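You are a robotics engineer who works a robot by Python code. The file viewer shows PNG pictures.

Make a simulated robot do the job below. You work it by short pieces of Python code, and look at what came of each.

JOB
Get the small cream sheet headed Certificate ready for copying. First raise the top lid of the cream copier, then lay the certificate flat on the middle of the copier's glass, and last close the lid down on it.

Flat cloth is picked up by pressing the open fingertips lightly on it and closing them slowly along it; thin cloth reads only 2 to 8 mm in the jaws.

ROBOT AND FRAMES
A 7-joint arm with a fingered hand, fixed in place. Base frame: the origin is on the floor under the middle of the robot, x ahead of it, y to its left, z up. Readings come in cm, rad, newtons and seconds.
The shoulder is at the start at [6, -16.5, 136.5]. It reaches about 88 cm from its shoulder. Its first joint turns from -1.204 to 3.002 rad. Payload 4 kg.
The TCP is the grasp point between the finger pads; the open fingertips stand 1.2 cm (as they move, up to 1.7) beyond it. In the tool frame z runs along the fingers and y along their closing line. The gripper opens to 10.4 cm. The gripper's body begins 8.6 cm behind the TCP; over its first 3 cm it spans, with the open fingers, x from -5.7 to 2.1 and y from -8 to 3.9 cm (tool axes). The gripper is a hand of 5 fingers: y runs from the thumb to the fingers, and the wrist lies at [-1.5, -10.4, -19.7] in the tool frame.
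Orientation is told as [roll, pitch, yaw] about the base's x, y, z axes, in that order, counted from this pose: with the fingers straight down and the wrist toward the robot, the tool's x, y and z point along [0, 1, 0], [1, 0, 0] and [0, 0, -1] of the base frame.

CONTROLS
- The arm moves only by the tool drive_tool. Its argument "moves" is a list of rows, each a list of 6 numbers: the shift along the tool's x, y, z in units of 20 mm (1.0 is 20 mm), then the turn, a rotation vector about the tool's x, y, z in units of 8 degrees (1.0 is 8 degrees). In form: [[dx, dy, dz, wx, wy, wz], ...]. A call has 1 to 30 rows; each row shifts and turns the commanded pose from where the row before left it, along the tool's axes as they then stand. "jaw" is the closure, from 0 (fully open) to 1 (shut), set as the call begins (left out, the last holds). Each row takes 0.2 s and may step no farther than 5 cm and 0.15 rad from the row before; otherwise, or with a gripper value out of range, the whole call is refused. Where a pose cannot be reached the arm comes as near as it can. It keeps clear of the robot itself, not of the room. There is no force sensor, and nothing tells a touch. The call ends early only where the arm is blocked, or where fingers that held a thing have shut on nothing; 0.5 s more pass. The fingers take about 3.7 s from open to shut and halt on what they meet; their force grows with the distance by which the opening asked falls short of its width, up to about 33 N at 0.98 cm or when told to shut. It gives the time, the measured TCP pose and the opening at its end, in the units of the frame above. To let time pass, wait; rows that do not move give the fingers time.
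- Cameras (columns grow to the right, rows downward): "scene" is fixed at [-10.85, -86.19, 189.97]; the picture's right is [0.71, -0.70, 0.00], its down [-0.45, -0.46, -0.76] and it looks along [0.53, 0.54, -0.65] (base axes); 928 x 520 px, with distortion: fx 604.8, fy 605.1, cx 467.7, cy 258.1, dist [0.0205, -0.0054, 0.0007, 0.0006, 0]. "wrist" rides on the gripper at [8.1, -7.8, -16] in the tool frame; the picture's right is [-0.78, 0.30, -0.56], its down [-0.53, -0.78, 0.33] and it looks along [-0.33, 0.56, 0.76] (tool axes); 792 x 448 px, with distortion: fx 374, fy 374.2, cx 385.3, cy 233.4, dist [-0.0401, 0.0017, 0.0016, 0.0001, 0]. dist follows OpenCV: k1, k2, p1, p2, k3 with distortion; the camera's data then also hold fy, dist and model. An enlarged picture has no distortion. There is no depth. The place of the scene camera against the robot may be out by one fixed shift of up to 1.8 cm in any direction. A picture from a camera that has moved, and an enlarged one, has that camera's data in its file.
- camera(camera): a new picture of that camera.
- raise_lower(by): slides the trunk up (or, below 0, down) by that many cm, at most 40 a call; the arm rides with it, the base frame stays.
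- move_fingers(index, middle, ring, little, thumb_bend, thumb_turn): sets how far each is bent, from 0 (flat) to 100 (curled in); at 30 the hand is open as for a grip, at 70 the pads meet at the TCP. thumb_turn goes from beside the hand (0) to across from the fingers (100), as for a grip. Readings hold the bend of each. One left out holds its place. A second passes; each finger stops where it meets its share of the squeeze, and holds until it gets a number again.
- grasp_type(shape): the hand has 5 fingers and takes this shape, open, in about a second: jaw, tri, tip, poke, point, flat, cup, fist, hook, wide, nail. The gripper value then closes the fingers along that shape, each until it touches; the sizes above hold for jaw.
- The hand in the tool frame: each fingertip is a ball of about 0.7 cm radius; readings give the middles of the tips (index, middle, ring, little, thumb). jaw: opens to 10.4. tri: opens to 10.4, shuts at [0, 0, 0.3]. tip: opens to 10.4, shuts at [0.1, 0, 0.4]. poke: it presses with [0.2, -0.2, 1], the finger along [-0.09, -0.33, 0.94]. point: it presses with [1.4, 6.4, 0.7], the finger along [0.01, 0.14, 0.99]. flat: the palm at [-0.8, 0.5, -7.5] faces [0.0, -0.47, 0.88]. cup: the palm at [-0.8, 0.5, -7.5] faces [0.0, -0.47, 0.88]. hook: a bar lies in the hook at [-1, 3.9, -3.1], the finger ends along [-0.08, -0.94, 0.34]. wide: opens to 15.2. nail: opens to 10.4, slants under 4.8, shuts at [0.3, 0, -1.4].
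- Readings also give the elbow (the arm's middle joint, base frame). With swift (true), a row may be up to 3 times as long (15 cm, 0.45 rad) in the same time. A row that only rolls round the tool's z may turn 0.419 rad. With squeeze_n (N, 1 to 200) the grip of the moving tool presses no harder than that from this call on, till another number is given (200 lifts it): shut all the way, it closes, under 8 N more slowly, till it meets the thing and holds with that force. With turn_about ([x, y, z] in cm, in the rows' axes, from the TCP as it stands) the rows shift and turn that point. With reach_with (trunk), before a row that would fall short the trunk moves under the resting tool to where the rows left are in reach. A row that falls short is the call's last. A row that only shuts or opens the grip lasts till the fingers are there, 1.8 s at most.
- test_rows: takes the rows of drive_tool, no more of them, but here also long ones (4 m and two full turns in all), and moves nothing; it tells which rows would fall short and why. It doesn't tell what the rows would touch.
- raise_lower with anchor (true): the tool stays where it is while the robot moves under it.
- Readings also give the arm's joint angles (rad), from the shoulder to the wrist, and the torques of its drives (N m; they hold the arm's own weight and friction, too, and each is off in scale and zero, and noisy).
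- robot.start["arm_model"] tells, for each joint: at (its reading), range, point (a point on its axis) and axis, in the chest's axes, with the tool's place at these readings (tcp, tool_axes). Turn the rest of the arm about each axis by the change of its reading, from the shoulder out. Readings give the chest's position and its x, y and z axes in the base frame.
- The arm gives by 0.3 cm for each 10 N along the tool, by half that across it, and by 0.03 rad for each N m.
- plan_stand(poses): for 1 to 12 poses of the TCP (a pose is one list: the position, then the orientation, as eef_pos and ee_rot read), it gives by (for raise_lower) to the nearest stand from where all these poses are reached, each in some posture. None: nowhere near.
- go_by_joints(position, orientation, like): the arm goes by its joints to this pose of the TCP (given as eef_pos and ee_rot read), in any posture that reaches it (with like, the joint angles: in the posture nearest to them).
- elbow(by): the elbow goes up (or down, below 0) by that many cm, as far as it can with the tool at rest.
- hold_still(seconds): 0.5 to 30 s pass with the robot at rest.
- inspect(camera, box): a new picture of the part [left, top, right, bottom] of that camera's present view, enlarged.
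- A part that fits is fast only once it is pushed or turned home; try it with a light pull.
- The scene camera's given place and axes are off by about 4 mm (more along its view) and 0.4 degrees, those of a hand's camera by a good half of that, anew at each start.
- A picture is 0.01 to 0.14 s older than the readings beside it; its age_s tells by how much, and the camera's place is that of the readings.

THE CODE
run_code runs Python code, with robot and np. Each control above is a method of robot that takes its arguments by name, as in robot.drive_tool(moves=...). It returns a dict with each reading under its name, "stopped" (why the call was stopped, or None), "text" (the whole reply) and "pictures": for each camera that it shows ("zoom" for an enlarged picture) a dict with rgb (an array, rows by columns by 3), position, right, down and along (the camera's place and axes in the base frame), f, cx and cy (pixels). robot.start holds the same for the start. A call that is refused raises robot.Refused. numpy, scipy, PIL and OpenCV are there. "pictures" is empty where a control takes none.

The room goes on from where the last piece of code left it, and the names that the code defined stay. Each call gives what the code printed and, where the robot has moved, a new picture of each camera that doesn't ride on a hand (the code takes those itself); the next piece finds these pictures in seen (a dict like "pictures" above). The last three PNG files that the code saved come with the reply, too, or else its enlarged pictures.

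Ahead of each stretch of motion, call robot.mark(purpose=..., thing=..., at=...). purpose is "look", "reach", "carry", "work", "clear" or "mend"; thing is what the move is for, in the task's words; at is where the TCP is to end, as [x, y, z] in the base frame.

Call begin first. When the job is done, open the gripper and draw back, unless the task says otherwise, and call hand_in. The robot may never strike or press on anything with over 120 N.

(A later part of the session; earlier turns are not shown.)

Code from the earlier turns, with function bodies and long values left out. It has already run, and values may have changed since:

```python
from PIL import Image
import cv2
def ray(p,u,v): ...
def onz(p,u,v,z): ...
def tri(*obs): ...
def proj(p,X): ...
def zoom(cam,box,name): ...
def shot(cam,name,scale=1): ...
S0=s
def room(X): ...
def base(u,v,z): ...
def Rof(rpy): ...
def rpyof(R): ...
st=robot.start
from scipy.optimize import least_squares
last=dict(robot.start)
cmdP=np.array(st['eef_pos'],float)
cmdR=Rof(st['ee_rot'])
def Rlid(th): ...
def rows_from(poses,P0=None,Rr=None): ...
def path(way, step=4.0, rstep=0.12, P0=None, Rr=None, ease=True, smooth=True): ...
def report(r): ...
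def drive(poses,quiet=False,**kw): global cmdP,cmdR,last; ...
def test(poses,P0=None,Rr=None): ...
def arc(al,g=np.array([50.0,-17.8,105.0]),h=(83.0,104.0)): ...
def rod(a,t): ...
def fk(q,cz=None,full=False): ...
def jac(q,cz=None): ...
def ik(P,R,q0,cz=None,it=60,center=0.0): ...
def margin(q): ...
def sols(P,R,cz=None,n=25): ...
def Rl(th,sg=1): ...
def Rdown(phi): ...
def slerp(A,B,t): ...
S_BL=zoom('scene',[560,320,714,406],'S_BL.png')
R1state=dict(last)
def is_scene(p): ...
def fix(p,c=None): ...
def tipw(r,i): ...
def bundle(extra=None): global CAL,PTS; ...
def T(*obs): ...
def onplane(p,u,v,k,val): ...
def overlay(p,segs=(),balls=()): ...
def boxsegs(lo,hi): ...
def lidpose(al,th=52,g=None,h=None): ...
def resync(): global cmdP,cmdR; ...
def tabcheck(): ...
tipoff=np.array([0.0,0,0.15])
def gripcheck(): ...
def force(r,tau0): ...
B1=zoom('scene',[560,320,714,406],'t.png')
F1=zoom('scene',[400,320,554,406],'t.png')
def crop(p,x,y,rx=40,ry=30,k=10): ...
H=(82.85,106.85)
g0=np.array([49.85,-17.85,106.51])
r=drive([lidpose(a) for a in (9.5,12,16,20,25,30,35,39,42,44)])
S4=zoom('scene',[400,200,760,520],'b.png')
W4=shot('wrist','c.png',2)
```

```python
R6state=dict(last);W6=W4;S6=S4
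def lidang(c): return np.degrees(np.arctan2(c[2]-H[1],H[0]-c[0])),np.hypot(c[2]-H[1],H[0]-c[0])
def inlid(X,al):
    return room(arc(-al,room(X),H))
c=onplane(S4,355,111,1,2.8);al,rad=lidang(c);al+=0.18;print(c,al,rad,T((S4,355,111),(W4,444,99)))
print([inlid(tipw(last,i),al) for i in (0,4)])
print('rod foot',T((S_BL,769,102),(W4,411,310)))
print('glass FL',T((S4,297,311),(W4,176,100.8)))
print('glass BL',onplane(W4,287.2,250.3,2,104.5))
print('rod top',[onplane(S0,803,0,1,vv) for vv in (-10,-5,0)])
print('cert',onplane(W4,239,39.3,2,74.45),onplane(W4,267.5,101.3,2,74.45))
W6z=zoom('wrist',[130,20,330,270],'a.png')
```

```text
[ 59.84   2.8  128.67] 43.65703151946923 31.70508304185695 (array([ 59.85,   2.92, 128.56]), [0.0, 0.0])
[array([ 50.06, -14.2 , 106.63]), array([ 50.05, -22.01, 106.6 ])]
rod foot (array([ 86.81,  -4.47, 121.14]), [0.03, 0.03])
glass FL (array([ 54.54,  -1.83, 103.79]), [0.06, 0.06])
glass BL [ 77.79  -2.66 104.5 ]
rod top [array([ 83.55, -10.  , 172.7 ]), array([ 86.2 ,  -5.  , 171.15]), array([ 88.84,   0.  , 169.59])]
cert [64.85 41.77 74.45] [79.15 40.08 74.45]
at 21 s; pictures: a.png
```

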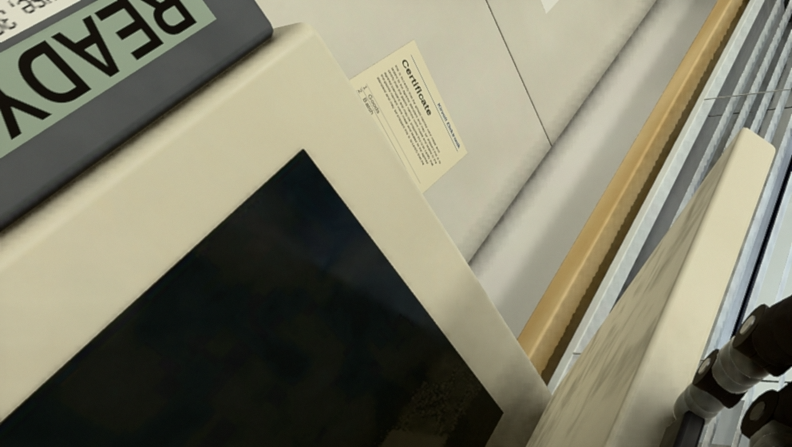

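```python
FREE=[(st['joint angles'],st['joint torques']),(R1state['joint angles'],R1state['joint torques']),
([-0.496, 0.199, 1.312, 2.227, 1.358, -1.567, -1.67],[-2.67, 6.95, 3.23, 5.05, 0.58, 0.58, -0.05]),
([-0.496, 0.279, 1.342, 2.25, 1.391, -1.599, -1.576],[-2.51, 8.36, 3.69, 4.02, 0.68, 0.61, -0.04]),
([-0.496, 0.204, 1.29, 2.211, 1.346, -1.546, -1.677],[-1.72, 8.04, 3.46, 4.92, 0.57, 0.81, -0.11])]
def greg(q):
    p,Rr,pts,axs=fk(np.array(q),None,True)
    ms=[((pts[1]+pts[3])/2,3),((pts[3]+pts[5])/2,5),(pts[5],5),(pts[5]+axs[6]*10,7),(pts[5]+axs[6]*10+Rr[:,0]*5,7),(p,7)]
    A=np.zeros((7,len(ms)))
    for k,(c,n) in enumerate(ms):
        for i in range(n):A[i,k]=np.cross(axs[i],c-pts[i])[2]/100*9.81
    return A
WT=1/np.array([.6,.6,.3,.3,.1,.1,.06])
def gfit():
    global GM
    A=np.vstack([greg(q)*WT[:,None] for q,t in FREE]);b=np.concatenate([np.array(t)*WT for q,t in FREE])
    GM=np.linalg.lstsq(A,b,rcond=None)[0];print('masses',GM,'rms',np.sqrt(np.mean((A@GM-b)**2)))
gfit()
def Fext(r): return force(r,greg(r['joint angles'])@GM)
def lidforce(r,al):
    F=Fext(r);a=np.radians(al);print('F room',F,'tangential',round(F[0]*np.sin(a)+F[2]*np.cos(a),1),'radial in',round(F[0]*np.cos(a)-F[2]*np.sin(a),1))
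lidforce(last,44)
g0=np.array([49.8,-17.85,106.51])
r=drive([lidpose(a) for a in (46,50,55,60,64,68,70.5,72)])
if r['stopped']: resync()
lidforce(last,72)
gripcheck()
S7=zoom('scene',[400,200,760,520],'b.png')
W7=shot('wrist','c.png',2)
```

```text
masses [ 5.12  0.11  0.85  1.68 -0.22 -0.17] rms 0.8398041235508023
F room [ 1.4  -0.98  8.27] tangential 6.9 radial in -4.7
t 22.6 stopped None | tcp room [ 72.3  -17.79 138.39] err(room) [0.08 0.06 0.09] rot err [-0.    0.01 -0.  ] gap 6.17 tip
 bend [47.0, 100.0, 100.0, 100.0, 46.0, 100.0] tips [[-0.05, 3.61, 0.43], [-0.85, -0.14, -5.88], [-2.53, -0.39, -6.62], [-3.71, -0.58, -7.07], [0.16, -4.23, 0.29]]
 tips room [array([ 72.59, -14.18, 138.08]), array([ 69.38, -17.95, 143.56]), array([ 70.26, -18.2 , 145.17]), array([ 70.92, -18.39, 146.25]), array([ 72.37, -22.02, 138.06])]
 q [-0.426, 1.393, 1.312, 1.414, 1.609, -1.59, -1.314] tau [6.78, 19.28, 7.94, 2.79, 0.29, 2.45, -0.28] elbow room [ 38.54 -32.44 132.5 ] chest z 136.59
F room [3.94 0.35 6.6 ] tangential 5.8 radial in -5.1
at 23 s; pictures: scene, a.png, b.png, c.png
```

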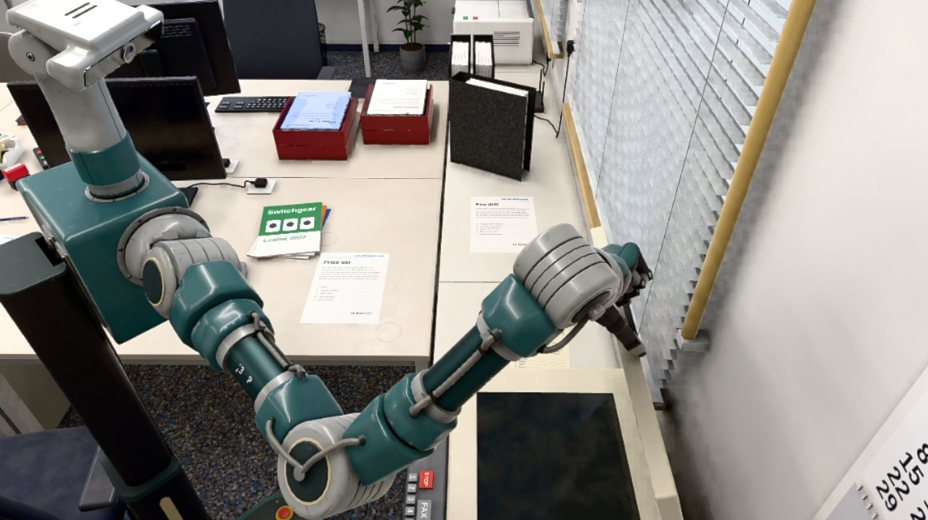

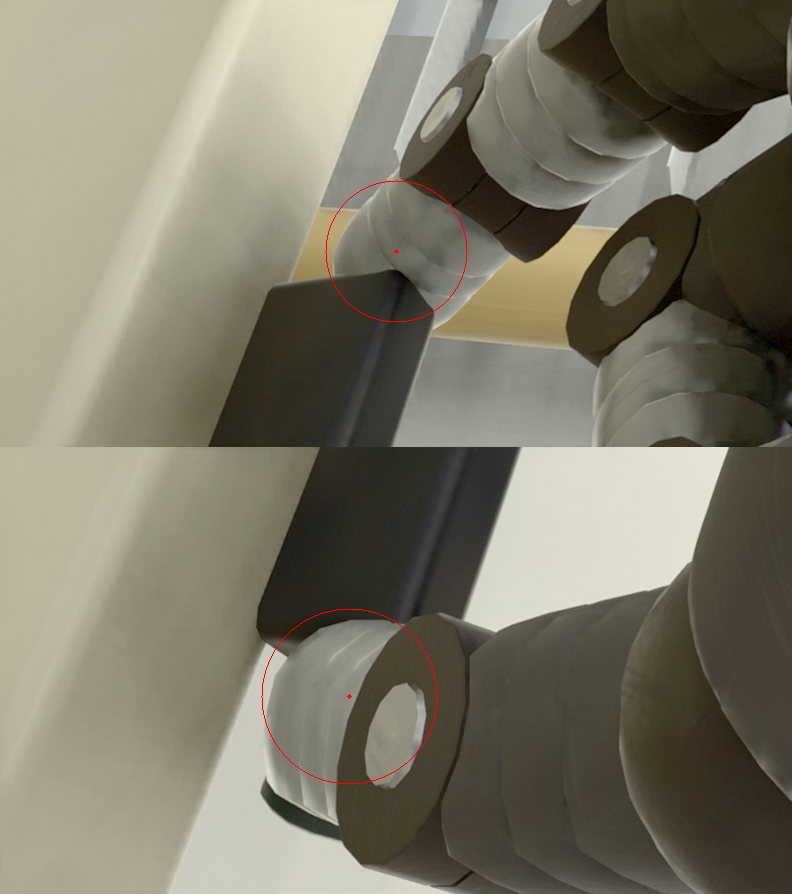

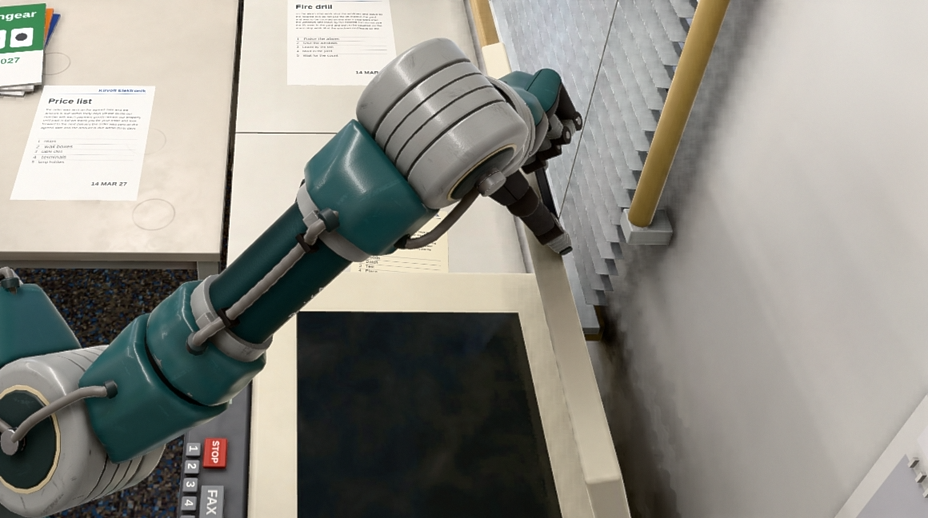

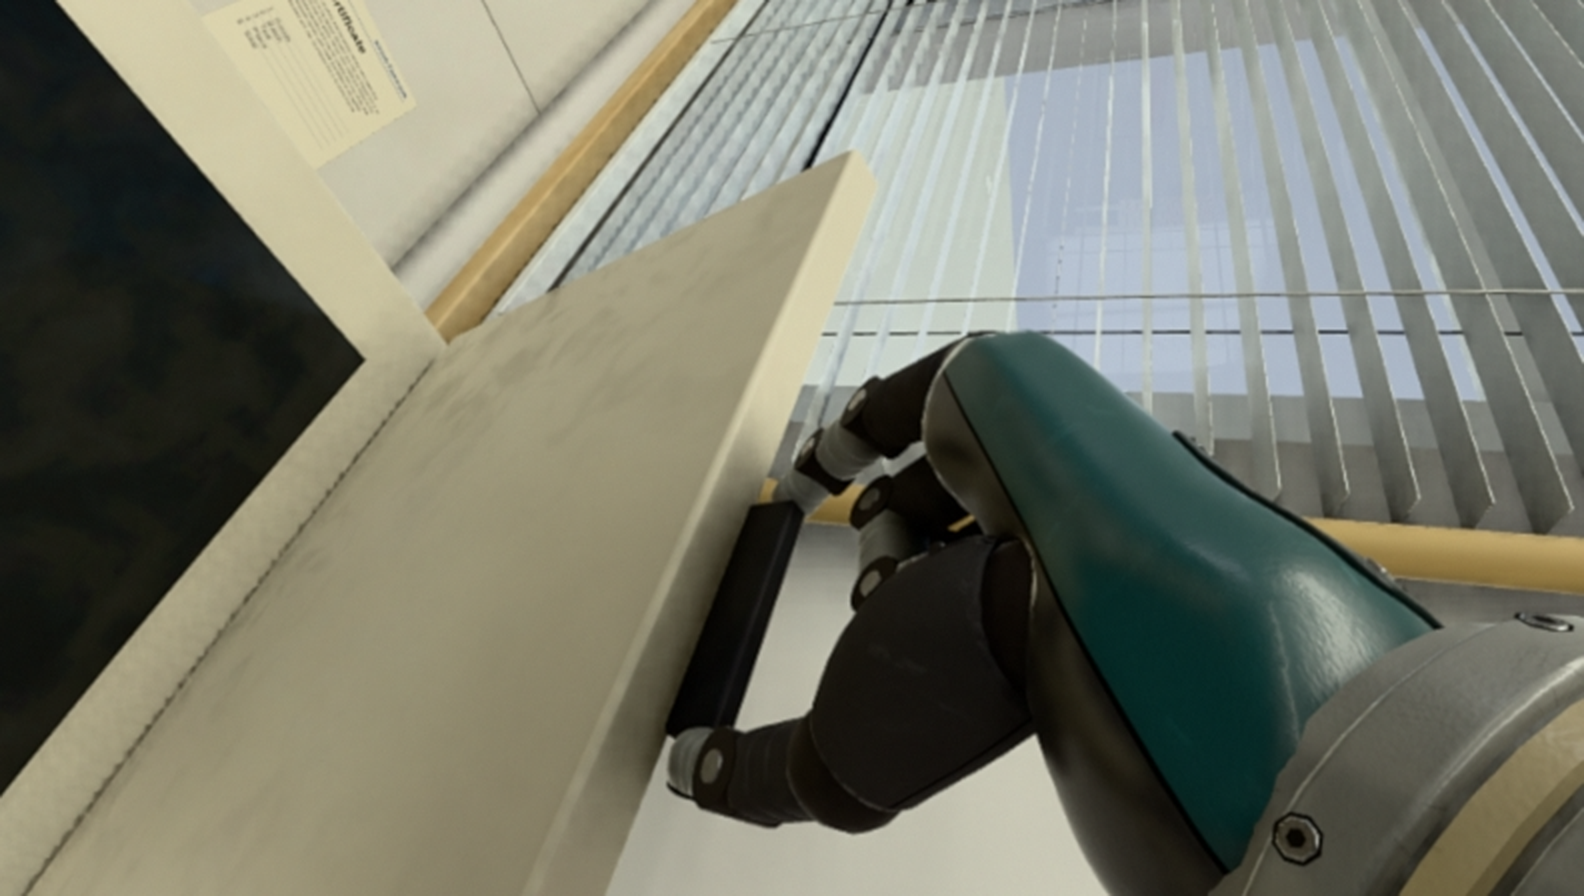

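```python
g0=np.array([49.88,-17.85,106.51])
r=drive([lidpose(a) for a in (73,75,77,78.5,79.5)])
if r['stopped']: resync()
lidforce(last,79.5)
gripcheck()
S8=zoom('scene',[440,180,800,520],'b.png')
W8=shot('wrist','c.png',2)
```

```text
t 24.1 stopped None | tcp room [ 76.42 -17.84 139.57] err(room) [0.   0.01 0.25] rot err [-0.    0.01 -0.  ] gap 6.13 tip
 bend [48.0, 100.0, 100.0, 100.0, 46.0, 100.0] tips [[-0.05, 3.61, 0.43], [-0.85, -0.14, -5.88], [-2.53, -0.39, -6.62], [-3.71, -0.58, -7.07], [-0.02, -4.18, 0.31]]
 tips room [array([ 76.72, -14.23, 139.26]), array([ 73.5 , -17.99, 144.74]), array([ 74.38, -18.24, 146.36]), array([ 75.04, -18.43, 147.43]), array([ 76.63, -22.02, 139.33])]
 q [-0.443, 1.52, 1.232, 1.201, 1.674, -1.513, -1.41] tau [8.03, 20.64, 7.77, 3.0, 0.86, 2.47, -0.34] elbow room [ 40.34 -31.49 136.22] chest z 136.47
F room [4.63 2.47 5.9 ] tangential 5.6 radial in -5.0
at 24 s; pictures: scene, a.png, b.png, c.png
```

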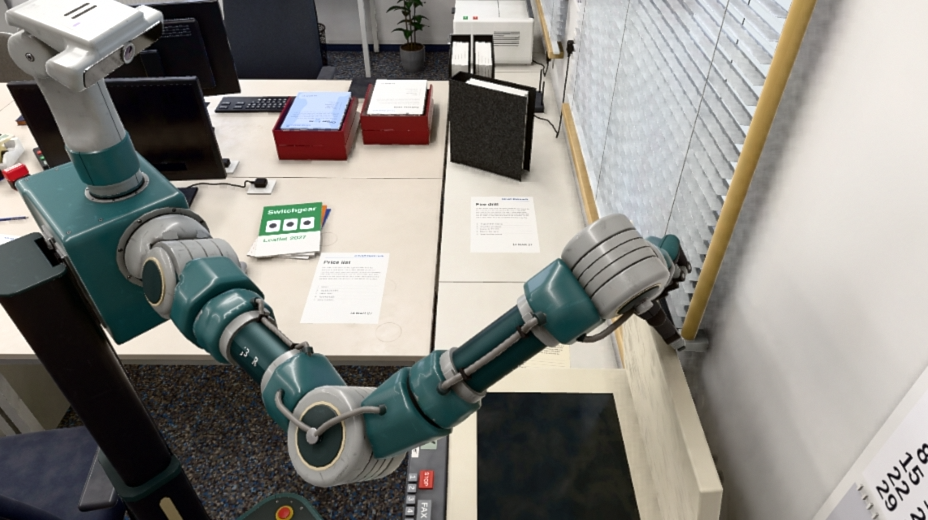

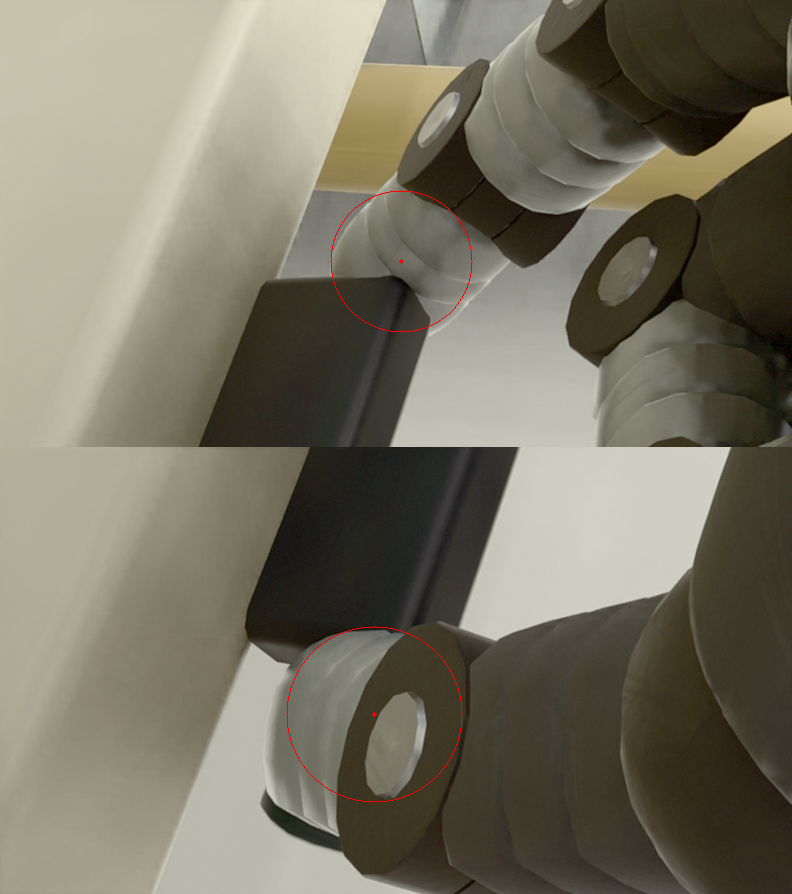

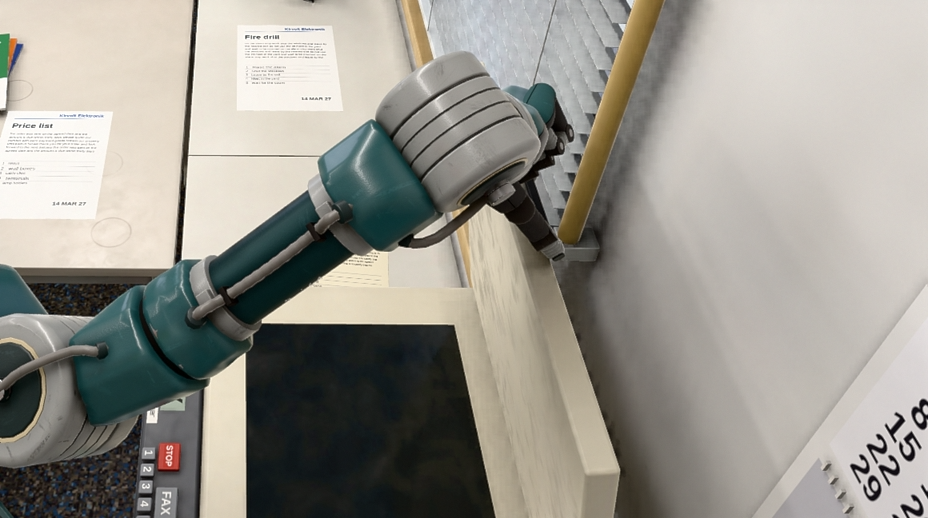

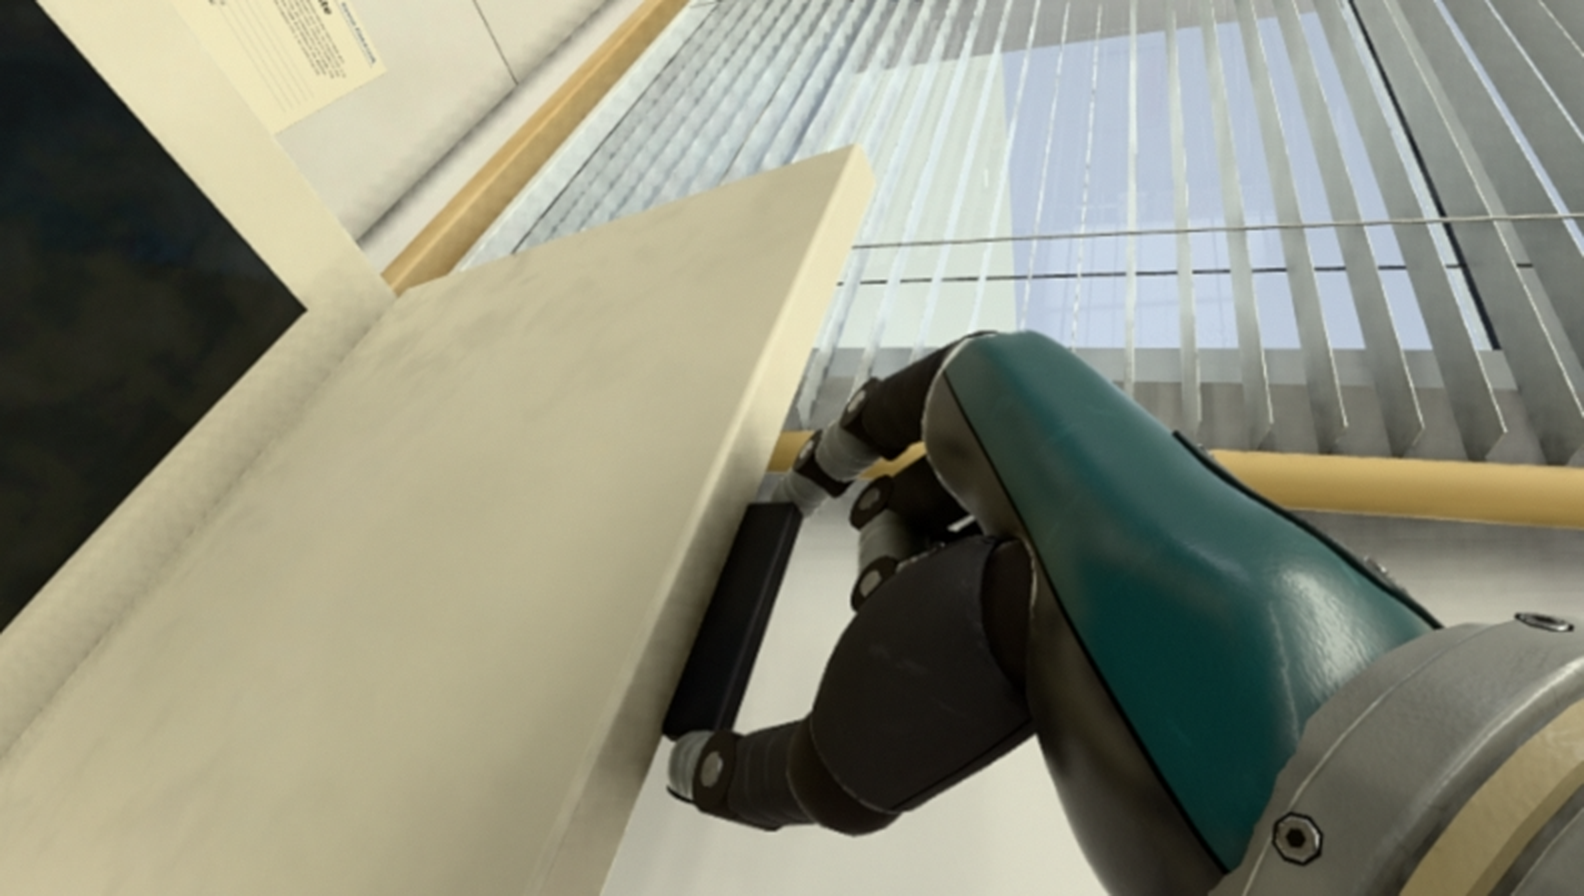

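```python
g0=np.array([50.1,-17.85,106.51])
r=drive([lidpose(a) for a in (80.5,82,83.5,85,86)])
if r['stopped']: resync()
lidforce(last,86)
S9a=zoom('scene',[440,180,800,520],'t.png')
robot.mark(purpose='clear',thing="handle of the copier's top lid",at=[float(x) for x in cmdP])
r=drive([(cmdP,cmdR)]*3,jaw=0.1)
R9state=dict(last)
gripcheck()
S9=zoom('scene',[440,180,800,520],'b.png')
W9=shot('wrist','c.png',2)
```

```text
clock: 25.7
eef_pos: [44.5, -68.58, 139.62]
ee_rot: [-0.661, -0.001, 0.798]
finger_gap: 1.17
shape: tip
bend: [65.0, 93.0, 95.0, 96.0, 65.0, 100.0]
fingertips: [[0.12, 1.24, 0.38], [-0.87, -0.41, -4.74], [-2.53, -0.75, -5.52], [-3.57, -0.76, -6.27], [-0.05, -1.37, 0.28]]
joint angles: [-0.489, 1.623, 1.164, 1.014, 1.768, -1.438, -1.517]
joint torques: [6.44, 17.47, 5.63, 1.84, 0.63, 0.81, -0.08]
elbow: [8.46, -50.53, 138.97]
joints allow a turn about the tool's z of: [4.363, -1.396]
trunk travel left (down, up): [-86.0, 5.0]
chest position: [0.12, -0.76, 136.53]
chest axes: [[1.0, -0.0001, -0.001], [0.0001, 1.0, 0.0051], [0.001, -0.0051, 1.0]]
stopped in row 5: the held thing left the tool; the commanded pose is now the measured one
t 25.7 stopped stopped in row 5: the held thing left the tool; the commanded pose is now the measured one | tcp room [ 79.8  -17.76 139.62] err(room) [-0.33  0.09  0.01] rot err [-0.  0. -0.] gap 1.17 tip
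 bend [65.0, 93.0, 95.0, 96.0, 65.0, 100.0] tips [[0.12, 1.24, 0.38], [-0.87, -0.41, -4.74], [-2.53, -0.75, -5.52], [-3.57, -0.76, -6.27], [-0.05, -1.37, 0.28]]
 tips room [array([ 79.93, -16.52, 139.25]), array([ 77.58, -18.18, 143.9 ]), array([ 78.41, -18.52, 145.53]), array([ 78.77, -18.53, 146.76]), array([ 80.02, -19.13, 139.43])]
 q [-0.489, 1.623, 1.164, 1.014, 1.768, -1.438, -1.517] tau [6.44, 17.47, 5.63, 1.84, 0.63, 0.81, -0.08] elbow room [ 41.44 -30.13 138.97] chest z 136.53
F room [ 0.75  0.83 -0.69] tangential 0.7 radial in 0.7
t 28.1 stopped None | tcp room [ 79.58 -17.82 139.66] err(room) [-0.22 -0.06  0.04] rot err [0. 0. 0.] gap 9.57 tip
 bend [33.0, 93.0, 95.0, 96.0, 33.0, 98.0] tips [[0.01, 5.37, 0.45], [-0.83, -0.29, -4.68], [-2.53, -0.75, -5.52], [-3.57, -0.76, -6.27], [0.01, -5.49, 0.37]]
 tips room [array([ 79.83, -12.45, 139.3 ]), array([ 77.37, -18.12, 143.87]), array([ 78.2 , -18.58, 145.57]), array([ 78.56, -18.59, 146.8 ]), array([ 79.81, -23.31, 139.36])]
 q [-0.483, 1.618, 1.168, 1.021, 1.761, -1.445, -1.511] tau [7.04, 17.73, 6.16, 1.99, 0.48, 0.7, -0.05] elbow room [ 41.2  -30.06 139.1 ] chest z 136.53
at 28 s; pictures: scene, a.png, b.png, c.png
```

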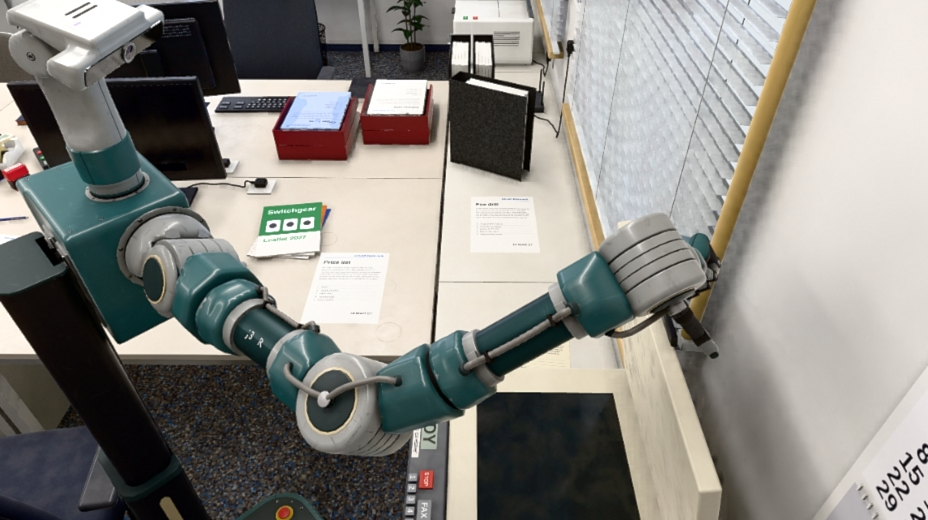

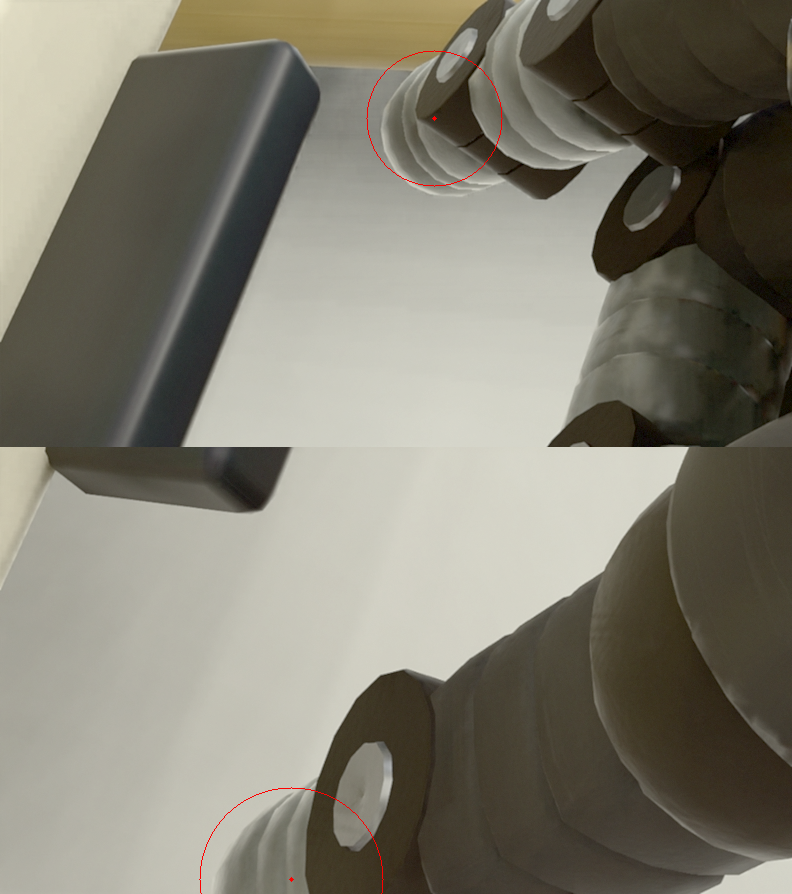

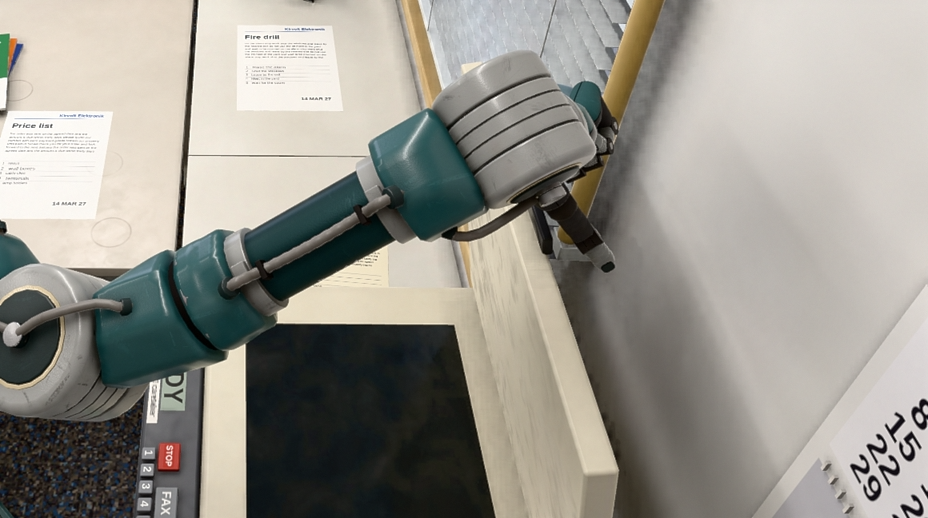

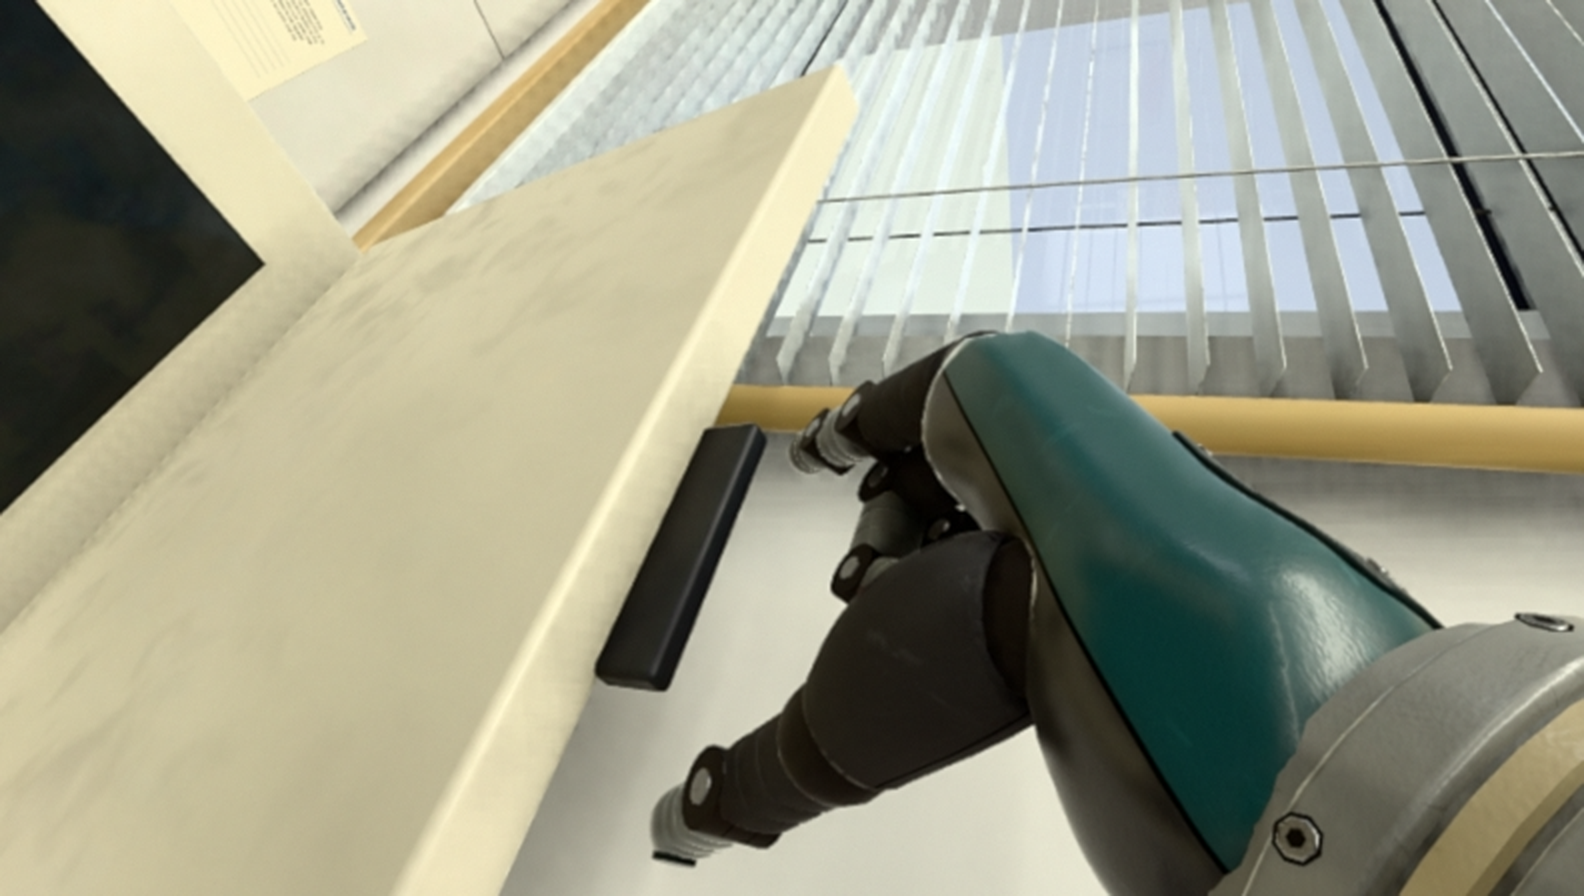

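```python
FREE.append((last['joint angles'],last['joint torques']));gfit()
Image.fromarray(np.hstack([crop(p,605,470,25,25,10) for p in (S8,S9a,S9)])).save('a.png')
c=onplane(S9,617,473,1,-38.7);print('lid',c,lidang(c))
print('glass BL',T((S9,454,325),(W9,132.7,132)),T((S9,454,325),(W6z,503.5,412)),'FL',T((S9,246.3,323.3),(W6z,304,149.5)))
Rp=Rdown(-6.1)
way=[(cmdP-cmdR[:,2]*7,cmdR),(base(67,0,142),slerp(cmdR,Rp,0.4)),(base(68,22,127),slerp(cmdR,Rp,0.85)),(base(70.9,30.7,101),Rp)]
pp=path(way,step=4.5,rstep=0.13);print(len(pp));t=test(pp)
def segdist_box(a,b,lo,hi):
    ts=np.linspace(0,1,30)[:,None];X=a+(b-a)*ts;return np.linalg.norm(X-np.clip(X,lo,hi),axis=1).min()
BOX=[((43.2,-37.5,99),(49.5,1.6,104.3)),((46,-40.5,74),(84,4.6,104)),((74.5,-39,104),(83,3,140))]
def clear(pts):
    sh,el,wr=room(pts[1]),room(pts[3]),room(pts[5])
    return round(min(min(segdist_box(sh,el,*b),segdist_box(el,wr,*b)) for b in BOX),1)
q=np.array(last['joint angles'])
for i,(a,b) in enumerate(pp):
    q,e,pts=ik(a,b,q,it=12,center=0.1)
    if i%2==0 or i==len(pp)-1: print('  ',i,room(a),q,round(e,2),room(pts[3]),room(pts[5]),clear(pts))
for cz in (124,121,118):
    q2=q.copy()
    for zz in np.linspace(101-(136.5-cz),75.3,5): q2,e,pts=ik(base(70.9,30.7,zz),Rp,q2,cz,it=12,center=0.1)
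    print(cz,q2,round(e,2),room(pts[3]),clear(pts))
```

```text
masses [ 5.2   0.1   0.88  1.67 -0.22 -0.17] rms 0.8042373772350982
lid [ 76.51 -38.7  137.54] (np.float64(78.33271192014176), np.float64(31.33695579512703))
glass BL (array([ 78.11,  -2.9 , 105.05]), [0.01, 0.01]) (array([ 78.39,  -2.2 , 104.07]), [0.05, 0.05]) FL (array([ 54.55,  -1.88, 103.85]), [0.05, 0.05])
22
would fall short: row 19, 20, 21, 22 (row 19: joint 1, 2 at its end (1 is at the shoulder); short by 3.8 cm and 0.035 rad; another posture of the arm reaches the last pose; with reach_with the robot looks for a place from which the rows are in reach)
fingertips at the last pose, as now bent (base frame): [[75.5, -32.0, 100.7], [71.1, -28.2, 105.7], [69.6, -28.9, 106.5], [68.7, -29.5, 107.2], [68.6, -23.6, 100.7]]
   0 [ 78.62 -18.04 141.41] [-0.46  1.63  1.18  1.    1.75 -1.49 -1.51] 0.0 [ 41.32 -30.01 139.79] [ 67.74 -28.55 157.89] 18.6
   2 [ 74.62 -16.75 145.11] [-0.36  1.6   1.23  1.18  1.64 -1.58 -1.28] 0.0 [ 40.84 -30.62 139.11] [ 63.41 -26.92 161.58] 23.1
   4 [ 71.26 -11.05 144.39] [-0.37  1.55  1.21  1.5   1.52 -1.51 -0.79] 0.0 [ 40.49 -31.12 137.37] [ 59.07 -19.86 160.95] 25.1
   6 [ 68.28  -4.   143.02] [-0.42  1.6   1.15  1.72  1.4  -1.45 -0.28] 0.0 [ 40.97 -30.52 138.66] [ 55.44 -11.28 159.84] 26.9
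   8 [ 66.51   2.52 141.12] [-0.5   1.72  1.08  1.82  1.3  -1.42  0.2 ] 0.0 [ 42.18 -28.48 142.2 ] [ 53.4   -3.15 158.34] 27.8
   10 [ 66.33  10.06 137.32] [-0.63  1.93  0.99  1.81  1.24 -1.36  0.67] 0.0 [ 44.1  -23.62 146.9 ] [ 53.33   5.98 155.07] 26.2
   12 [ 67.1   17.43 132.03] [-0.81  2.17  0.95  1.69  1.23 -1.31  1.08] 0.0 [ 46.08 -16.08 149.83] [ 54.61  14.83 150.41] 24.6
   14 [ 68.13  22.52 126.17] [-0.97  2.34  0.92  1.53  1.26 -1.27  1.36] 0.0 [ 47.31  -9.34 149.58] [ 56.4   21.08 145.16] 23.5
   16 [ 69.05  26.05 119.33] [-1.12  2.46  0.87  1.4   1.26 -1.18  1.51] 0.01 [ 47.98  -4.26 147.48] [ 57.66  24.98 138.57] 23.1
   18 [ 69.92  28.87 111.18] [-1.15  2.57  0.7   1.24  1.36 -1.    1.66] 6.07 [ 47.59  -0.89 147.06] [ 61.01  25.49 134.72] 22.2
   20 [ 70.72  30.49 102.93] [-1.15  2.57  0.59  1.14  1.41 -0.86  1.8 ] 16.7 [ 47.67  -1.02 146.9 ] [ 64.97  22.77 134.14] 19.3
   21 [ 70.9  30.7 101. ] [-1.15  2.57  0.56  1.12  1.42 -0.83  1.83] 19.03 [ 47.69  -1.05 146.87] [ 65.67  22.16 133.98] 18.7
124 [-1.15  2.57  0.43  1.11  1.27 -0.66  2.14] 33.1 [ 47.78  -1.23 134.12] 16.5
121 [-1.15  2.57  0.46  1.11  1.32 -0.69  2.06] 29.74 [ 47.76  -1.19 131.15] 17.0
118 [-1.15  2.57  0.49  1.11  1.36 -0.73  1.99] 26.44 [ 47.74  -1.15 128.19] 17.1
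at 28 s; pictures: scene, a.png
```

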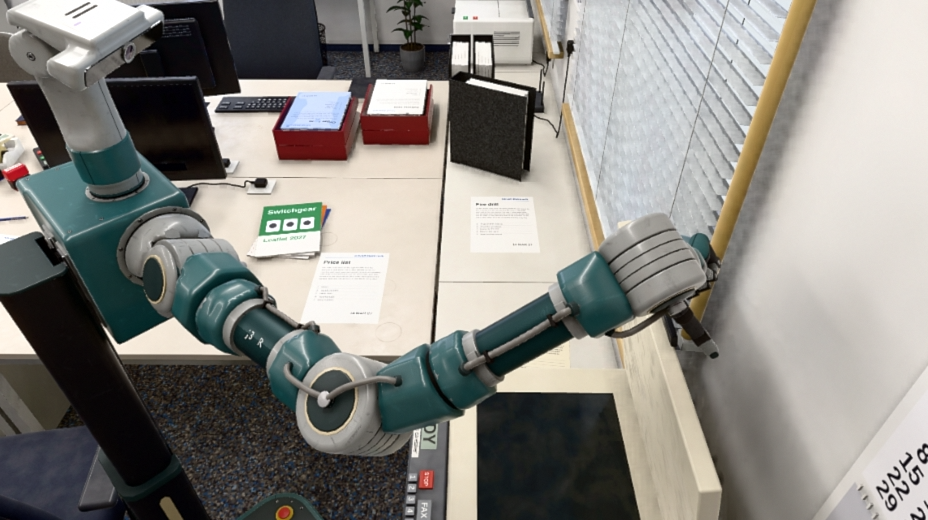

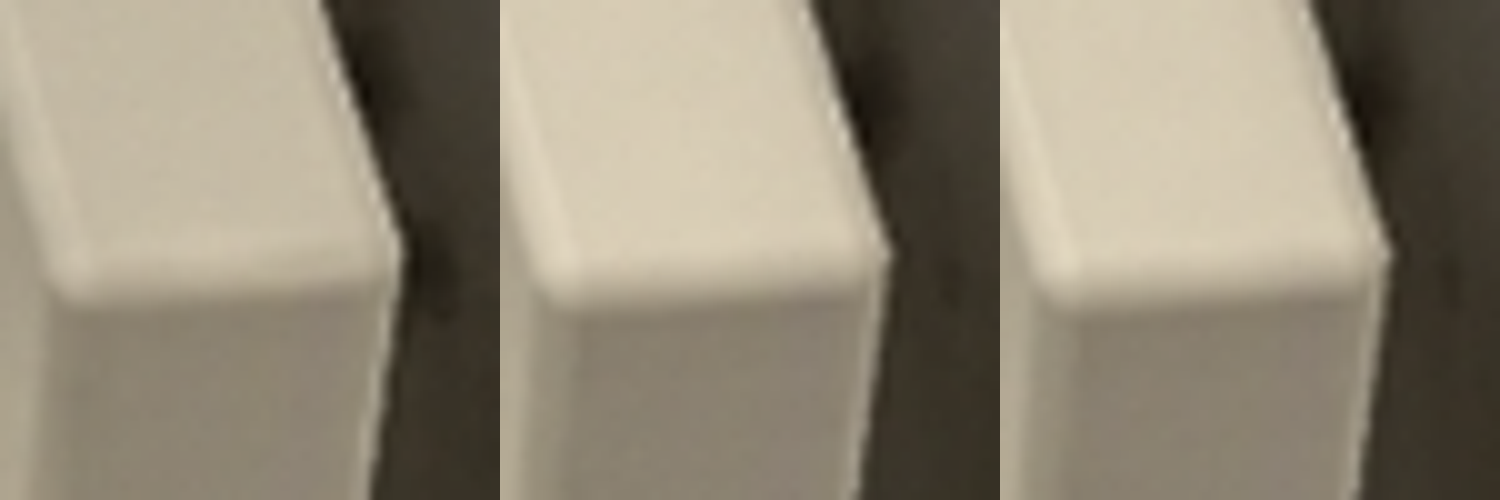

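```python
def ik_fix(P,R,q0,j,val,cz):
    def f(x):
        q=np.insert(x,j,val);p,r=fk(q,cz);return np.r_[P-p,cv2.Rodrigues(R@r.T)[0].ravel()*20]
    o=least_squares(f,np.delete(q0,j));q=np.insert(o.x,j,val);return q,np.linalg.norm(o.fun),fk(q,cz,True)[2]
for cz in (124,121):
    q=np.array([1.26,0.39,-1.82,0.69,0.94,-0.99,1.57])
    for q3 in (-2.3,-1.5,-0.7,0,0.5,1.0,1.8):
        q,e,pts=ik_fix(base(70.9,30.7,75.3),Rp,q,2,q3,cz);print(cz,q,round(e,2),room(pts[3]),clear(pts))
way=[(cmdP-cmdR[:,2]*6,cmdR),(base(62,-13,137),slerp(cmdR,Rp,0.25)),(base(61,4,120),slerp(cmdR,Rp,0.6)),(base(66,22,111),slerp(cmdR,Rp,0.9)),(base(70.9,30.7,101),Rp)]
pp=path(way,step=4.5,rstep=0.13);print(len(pp));t=test(pp)
q=np.array(last['joint angles'])
for i,(a,b) in enumerate(pp):
    q,e,pts=ik(a,b,q,it=12,center=0.1)
    if i%2==0 or i==len(pp)-1: print('  ',i,room(a),q,round(e,2),room(pts[3]),room(pts[5]),clear(pts))
```

```text
124 [ 1.26  0.23 -2.3   0.45  1.38 -0.78  1.57] 0.0 [ 42.67   9.95 112.36] 10.0
124 [ 1.09  0.28 -1.5   0.45  0.7  -0.93  1.46] 0.0 [ 42.29   7.74 108.88] 6.6
124 [ 0.94  0.21 -0.7   0.45  0.05 -0.99  1.26] 0.0 [ 39.89   7.96 105.49] 6.8
124 [ 0.89  0.06  0.    0.45 -0.53 -0.95  1.07] 0.0 [ 37.12  10.19 104.17] 10.0
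124 [ 0.92 -0.04  0.5   0.45 -0.96 -0.87  0.96] 0.0 [ 35.56  12.42 104.68] 12.5
124 [ 0.99 -0.12  1.    0.45 -1.41 -0.77  0.9 ] 0.0 [ 34.84  14.5  106.3 ] 14.3
124 [ 1.16 -0.15  1.8   0.45 -2.25 -0.59  0.97] 0.0 [ 35.69  16.34 110.  ] 15.8
121 [ 1.36  0.3  -2.3   0.64  1.31 -0.82  1.65] 0.0 [ 44.66   8.63 112.67] 9.3
121 [ 1.13  0.37 -1.5   0.64  0.69 -1.03  1.49] 0.0 [ 44.2    5.49 107.3 ] 3.6
121 [ 0.92  0.27 -0.7   0.64  0.08 -1.12  1.24] 0.0 [ 40.76   5.93 102.05] 4.9
121 [ 0.84  0.07  0.    0.64 -0.48 -1.07  0.99] 0.0 [36.5   9.45 99.9 ] 9.9
121 [ 0.88 -0.08  0.5   0.64 -0.9  -0.97  0.84] 0.0 [ 34.02  12.93 100.74] 13.6
121 [ 0.99 -0.2   1.    0.64 -1.33 -0.82  0.74] 0.0 [ 32.84  16.08 103.31] 16.2
121 [ 1.22 -0.24  1.8   0.64 -2.11 -0.58  0.8 ] 0.0 [ 33.97  18.7  109.07] 17.9
22
every row is in reach
fingertips at the last pose, as now bent (base frame): [[75.4, -32.0, 100.7], [71.1, -28.2, 105.7], [69.6, -28.9, 106.5], [68.7, -29.5, 107.2], [68.5, -23.6, 100.7]]
   0 [ 78.89 -17.86 141.41] [-0.47  1.64  1.18  0.99  1.76 -1.48 -1.52] 0.0 [ 41.41 -29.86 140.05] [ 68.01 -28.37 157.89] 18.5
   2 [ 73.92 -17.44 144.01] [-0.34  1.56  1.24  1.23  1.62 -1.59 -1.27] 0.01 [ 40.48 -31.12 137.63] [ 62.68 -27.58 160.49] 22.8
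   4 [ 66.21 -15.38 140.4 ] [-0.3   1.32  1.31  1.71  1.46 -1.68 -0.83] 0.0 [ 38.29 -32.44 130.25] [ 54.11 -24.34 156.94] 26.2
   6 [ 61.15 -11.92 135.74] [-0.35  1.18  1.3   2.03  1.34 -1.68 -0.46] 0.0 [ 36.14 -32.85 126.01] [ 48.44 -19.58 152.48] 22.8
   8 [ 59.89  -6.78 129.97] [-0.43  1.15  1.13  2.21  1.16 -1.56 -0.08] 0.0 [ 35.06 -33.25 125.02] [ 46.84 -13.11 147.01] 22.3
   10 [ 60.4   -0.62 123.78] [-0.48  1.27  0.82  2.26  0.92 -1.42  0.39] 0.01 [ 36.94 -33.02 128.23] [ 47.28  -5.59 141.22] 24.7
   12 [ 61.21   5.66 118.95] [-0.51  1.65  0.48  2.19  0.82 -1.24  1.02] 0.0 [ 41.97 -29.36 138.92] [ 48.31   2.   136.86] 26.2
   14 [ 62.77  12.89 115.64] [-0.8   2.1   0.52  2.    0.91 -1.1   1.55] 0.0 [ 46.21 -18.22 147.84] [ 50.36  10.44 134.09] 25.0
   16 [ 65.13  20.01 112.35] [-1.04  2.36  0.64  1.72  1.07 -1.06  1.75] 0.01 [ 48.02  -8.38 147.83] [ 53.43  18.6  131.38] 23.7
   18 [ 67.76  25.58 107.7 ] [-1.15  2.57  0.59  1.41  1.26 -0.94  1.82] 3.31 [ 47.67  -1.01 146.91] [ 57.65  23.98 129.49] 23.4
   20 [ 70.29  29.86 102.3 ] [-1.15  2.57  0.57  1.17  1.39 -0.85  1.83] 16.25 [ 47.68  -1.04 146.88] [ 64.41  22.69 133.26] 19.6
   21 [ 70.9  30.7 101. ] [-1.15  2.57  0.56  1.12  1.42 -0.83  1.83] 19.03 [ 47.69  -1.05 146.87] [ 65.67  22.15 133.98] 18.7
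at 28 s; pictures: scene
```

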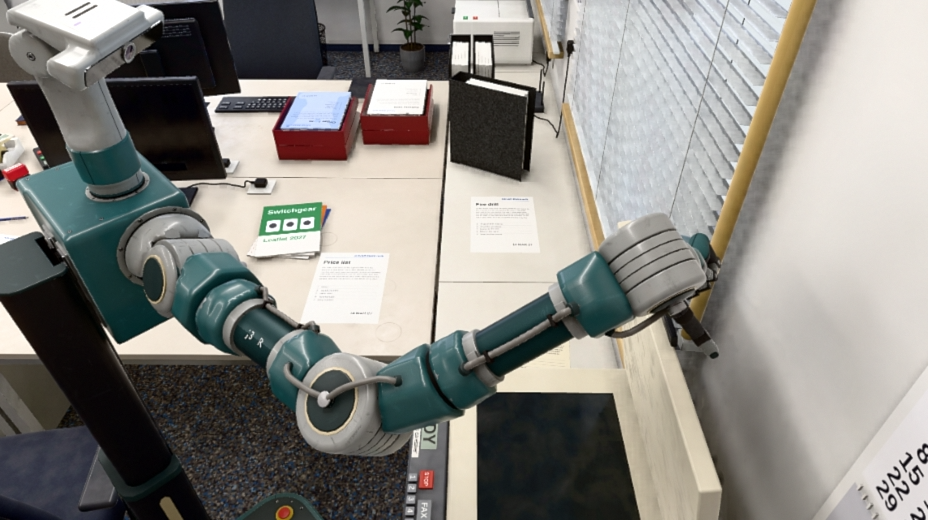

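```python
HANDPTS=np.array([[0,6.5,0.8],[0,-6.5,0.8],[-4.3,6.5,-1],[0,7.4,-3],[8.1,-7.8,-16],[-5,3,-8],[2,3,-8]])
def handclear(p,r):
    X=np.array([room(p+r@h) for h in HANDPTS]);return round(min(np.linalg.norm(X-np.clip(X,*b),axis=1).min() for b in BOX),1)
way=[(cmdP-cmdR[:,2]*6,cmdR),(base(68,-14,144),slerp(cmdR,Rp,0.15))]
pp=path(way,step=3.5,rstep=0.1);print(len(pp));t=test(pp)
q=np.array(last['joint angles'])
for a,b in pp:q,e,pts=ik(a,b,q,it=12,center=0.1)
Pab=base(70.9,30.7,98)
qT,e,pts=ik_fix(Pab,Rp,np.array([0.6,0.0,0.4,1.3,-0.6,-1.3,0.9]),2,0.45,136.5);print(qT,e,room(pts[3]))
for s_ in np.linspace(0,1,11):
    p,r_,pts,_=fk(q+(qT-q)*s_,136.5,True);print(round(s_,1),room(p),'hand',handclear(p,r_),'elbow',room(pts[3]),clear(pts))
```

```text
6
every row is in reach
fingertips at the last pose, as now bent (base frame): [[43.2, -55.0, 144.1], [37.0, -56.4, 148.4], [37.1, -57.4, 149.9], [37.2, -58.0, 151.1], [33.9, -60.6, 143.4]]
[ 0.88 -0.12  0.45  0.88 -0.81 -1.16  0.69] 5.8476867924439135e-08 [ 32.91  13.81 116.17]
0.0 [ 68.   -14.   143.92] hand 5.9 elbow [ 39.63 -31.9  134.32] 26.5
0.1 [ 71.87 -20.99 137.48] hand 0.0 elbow [ 38.67 -31.77 129.02] 21.0
0.2 [ 74.37 -25.66 128.9 ] hand 0.0 elbow [ 38.02 -30.15 123.81] 14.6
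0.3 [ 75.72 -27.2  119.17] hand 0.0 elbow [ 37.66 -27.11 119.04] 11.0
0.4 [ 76.2  -25.32 109.46] hand 0.0 elbow [ 37.52 -22.8  115.03] 8.8
0.5 [ 76.05 -20.24 100.91] hand 0.0 elbow [ 37.46 -17.46 112.06] 6.9
0.6 [ 75.52 -12.55  94.46] hand 0.0 elbow [ 37.35 -11.36 110.32] 5.7
0.7 [74.78 -2.97 90.7 ] hand 0.0 elbow [ 37.01  -4.84 109.91] 5.5
0.8 [73.88  7.8  89.98] hand 0.0 elbow [ 36.25   1.75 110.84] 6.8
0.9 [72.72 19.18 92.41] hand 9.0 elbow [ 34.93   8.08 112.99] 11.5
1.0 [70.9 30.7 98. ] hand 20.9 elbow [ 32.91  13.81 116.17] 19.2
at 28 s; pictures: scene
```

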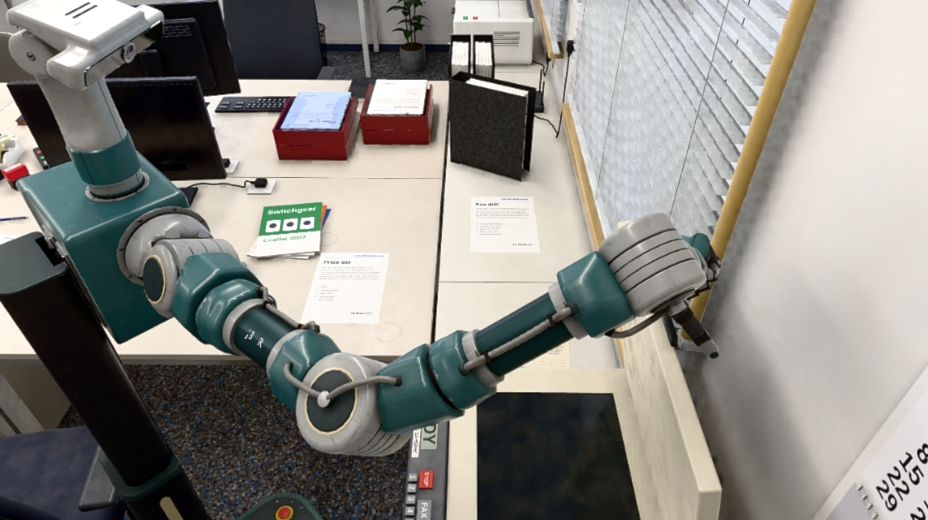

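```python
way=[(cmdP-cmdR[:,2]*6,cmdR),(base(62,-13,137),slerp(cmdR,Rp,0.25)),(base(61,4,120),slerp(cmdR,Rp,0.6)),(base(66,22,111),slerp(cmdR,Rp,0.9)),(base(70.9,30.7,101),Rp)]
pp=path(way,step=4.5,rstep=0.13)
t=test(pp+[(base(70.9,30.7,z_),Rp) for z_ in (97,93,90)])
print([handclear(a,b) for a,b in pp])
if 'every row is in reach' in t:
    robot.mark(purpose='reach',thing='small cream sheet headed Certificate',at=[float(x) for x in base(70.9,30.7,75.3)])
    r=drive(pp,jaw=0.0)
    W10=shot('wrist','a.png',2)
    q=proj(W10,base(70.9,30.7,74.4));print(q)
```

```text
every row is in reach
fingertips at the last pose, as now bent (base frame): [[75.5, -32.1, 89.7], [71.1, -28.2, 94.7], [69.6, -28.9, 95.5], [68.7, -29.5, 96.2], [68.5, -23.6, 89.7]]
[np.float64(0.8), np.float64(3.4), np.float64(3.3), np.float64(3.7), np.float64(5.5), np.float64(6.5), np.float64(7.7), np.float64(8.2), np.float64(8.1), np.float64(7.6), np.float64(7.0), np.float64(6.4), np.float64(6.4), np.float64(7.3), np.float64(9.1), np.float64(11.4), np.float64(13.8), np.float64(16.0), np.float64(17.4), np.float64(18.9), np.float64(20.4), np.float64(21.1)]
t 34.1 stopped None | tcp room [ 70.93  30.71 101.07] err(room) [0.03 0.01 0.07] rot err [-0.  0. -0.] gap 9.67 tip
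 bend [31.0, 93.0, 95.0, 96.0, 33.0, 97.0] tips [[-0.01, 5.74, 0.25], [-0.83, -0.29, -4.68], [-2.53, -0.75, -5.52], [-3.57, -0.76, -6.27], [-0.06, -5.95, 0.13]]
 tips room [array([ 76.64,  30.09, 100.83]), array([ 70.55,  29.92, 105.75]), array([ 69.91,  28.27, 106.59]), array([ 69.79,  27.24, 107.34]), array([ 65.01,  31.28, 100.93])]
 q [0.913, 0.34, -0.569, 0.984, 0.065, -1.426, 1.126] tau [19.97, 2.42, 3.5, 5.4, -0.66, 0.38, -0.14] elbow room [ 42.     3.76 118.1 ] chest z 136.49
[241.79 350.58]
at 34 s; pictures: scene, a.png
```

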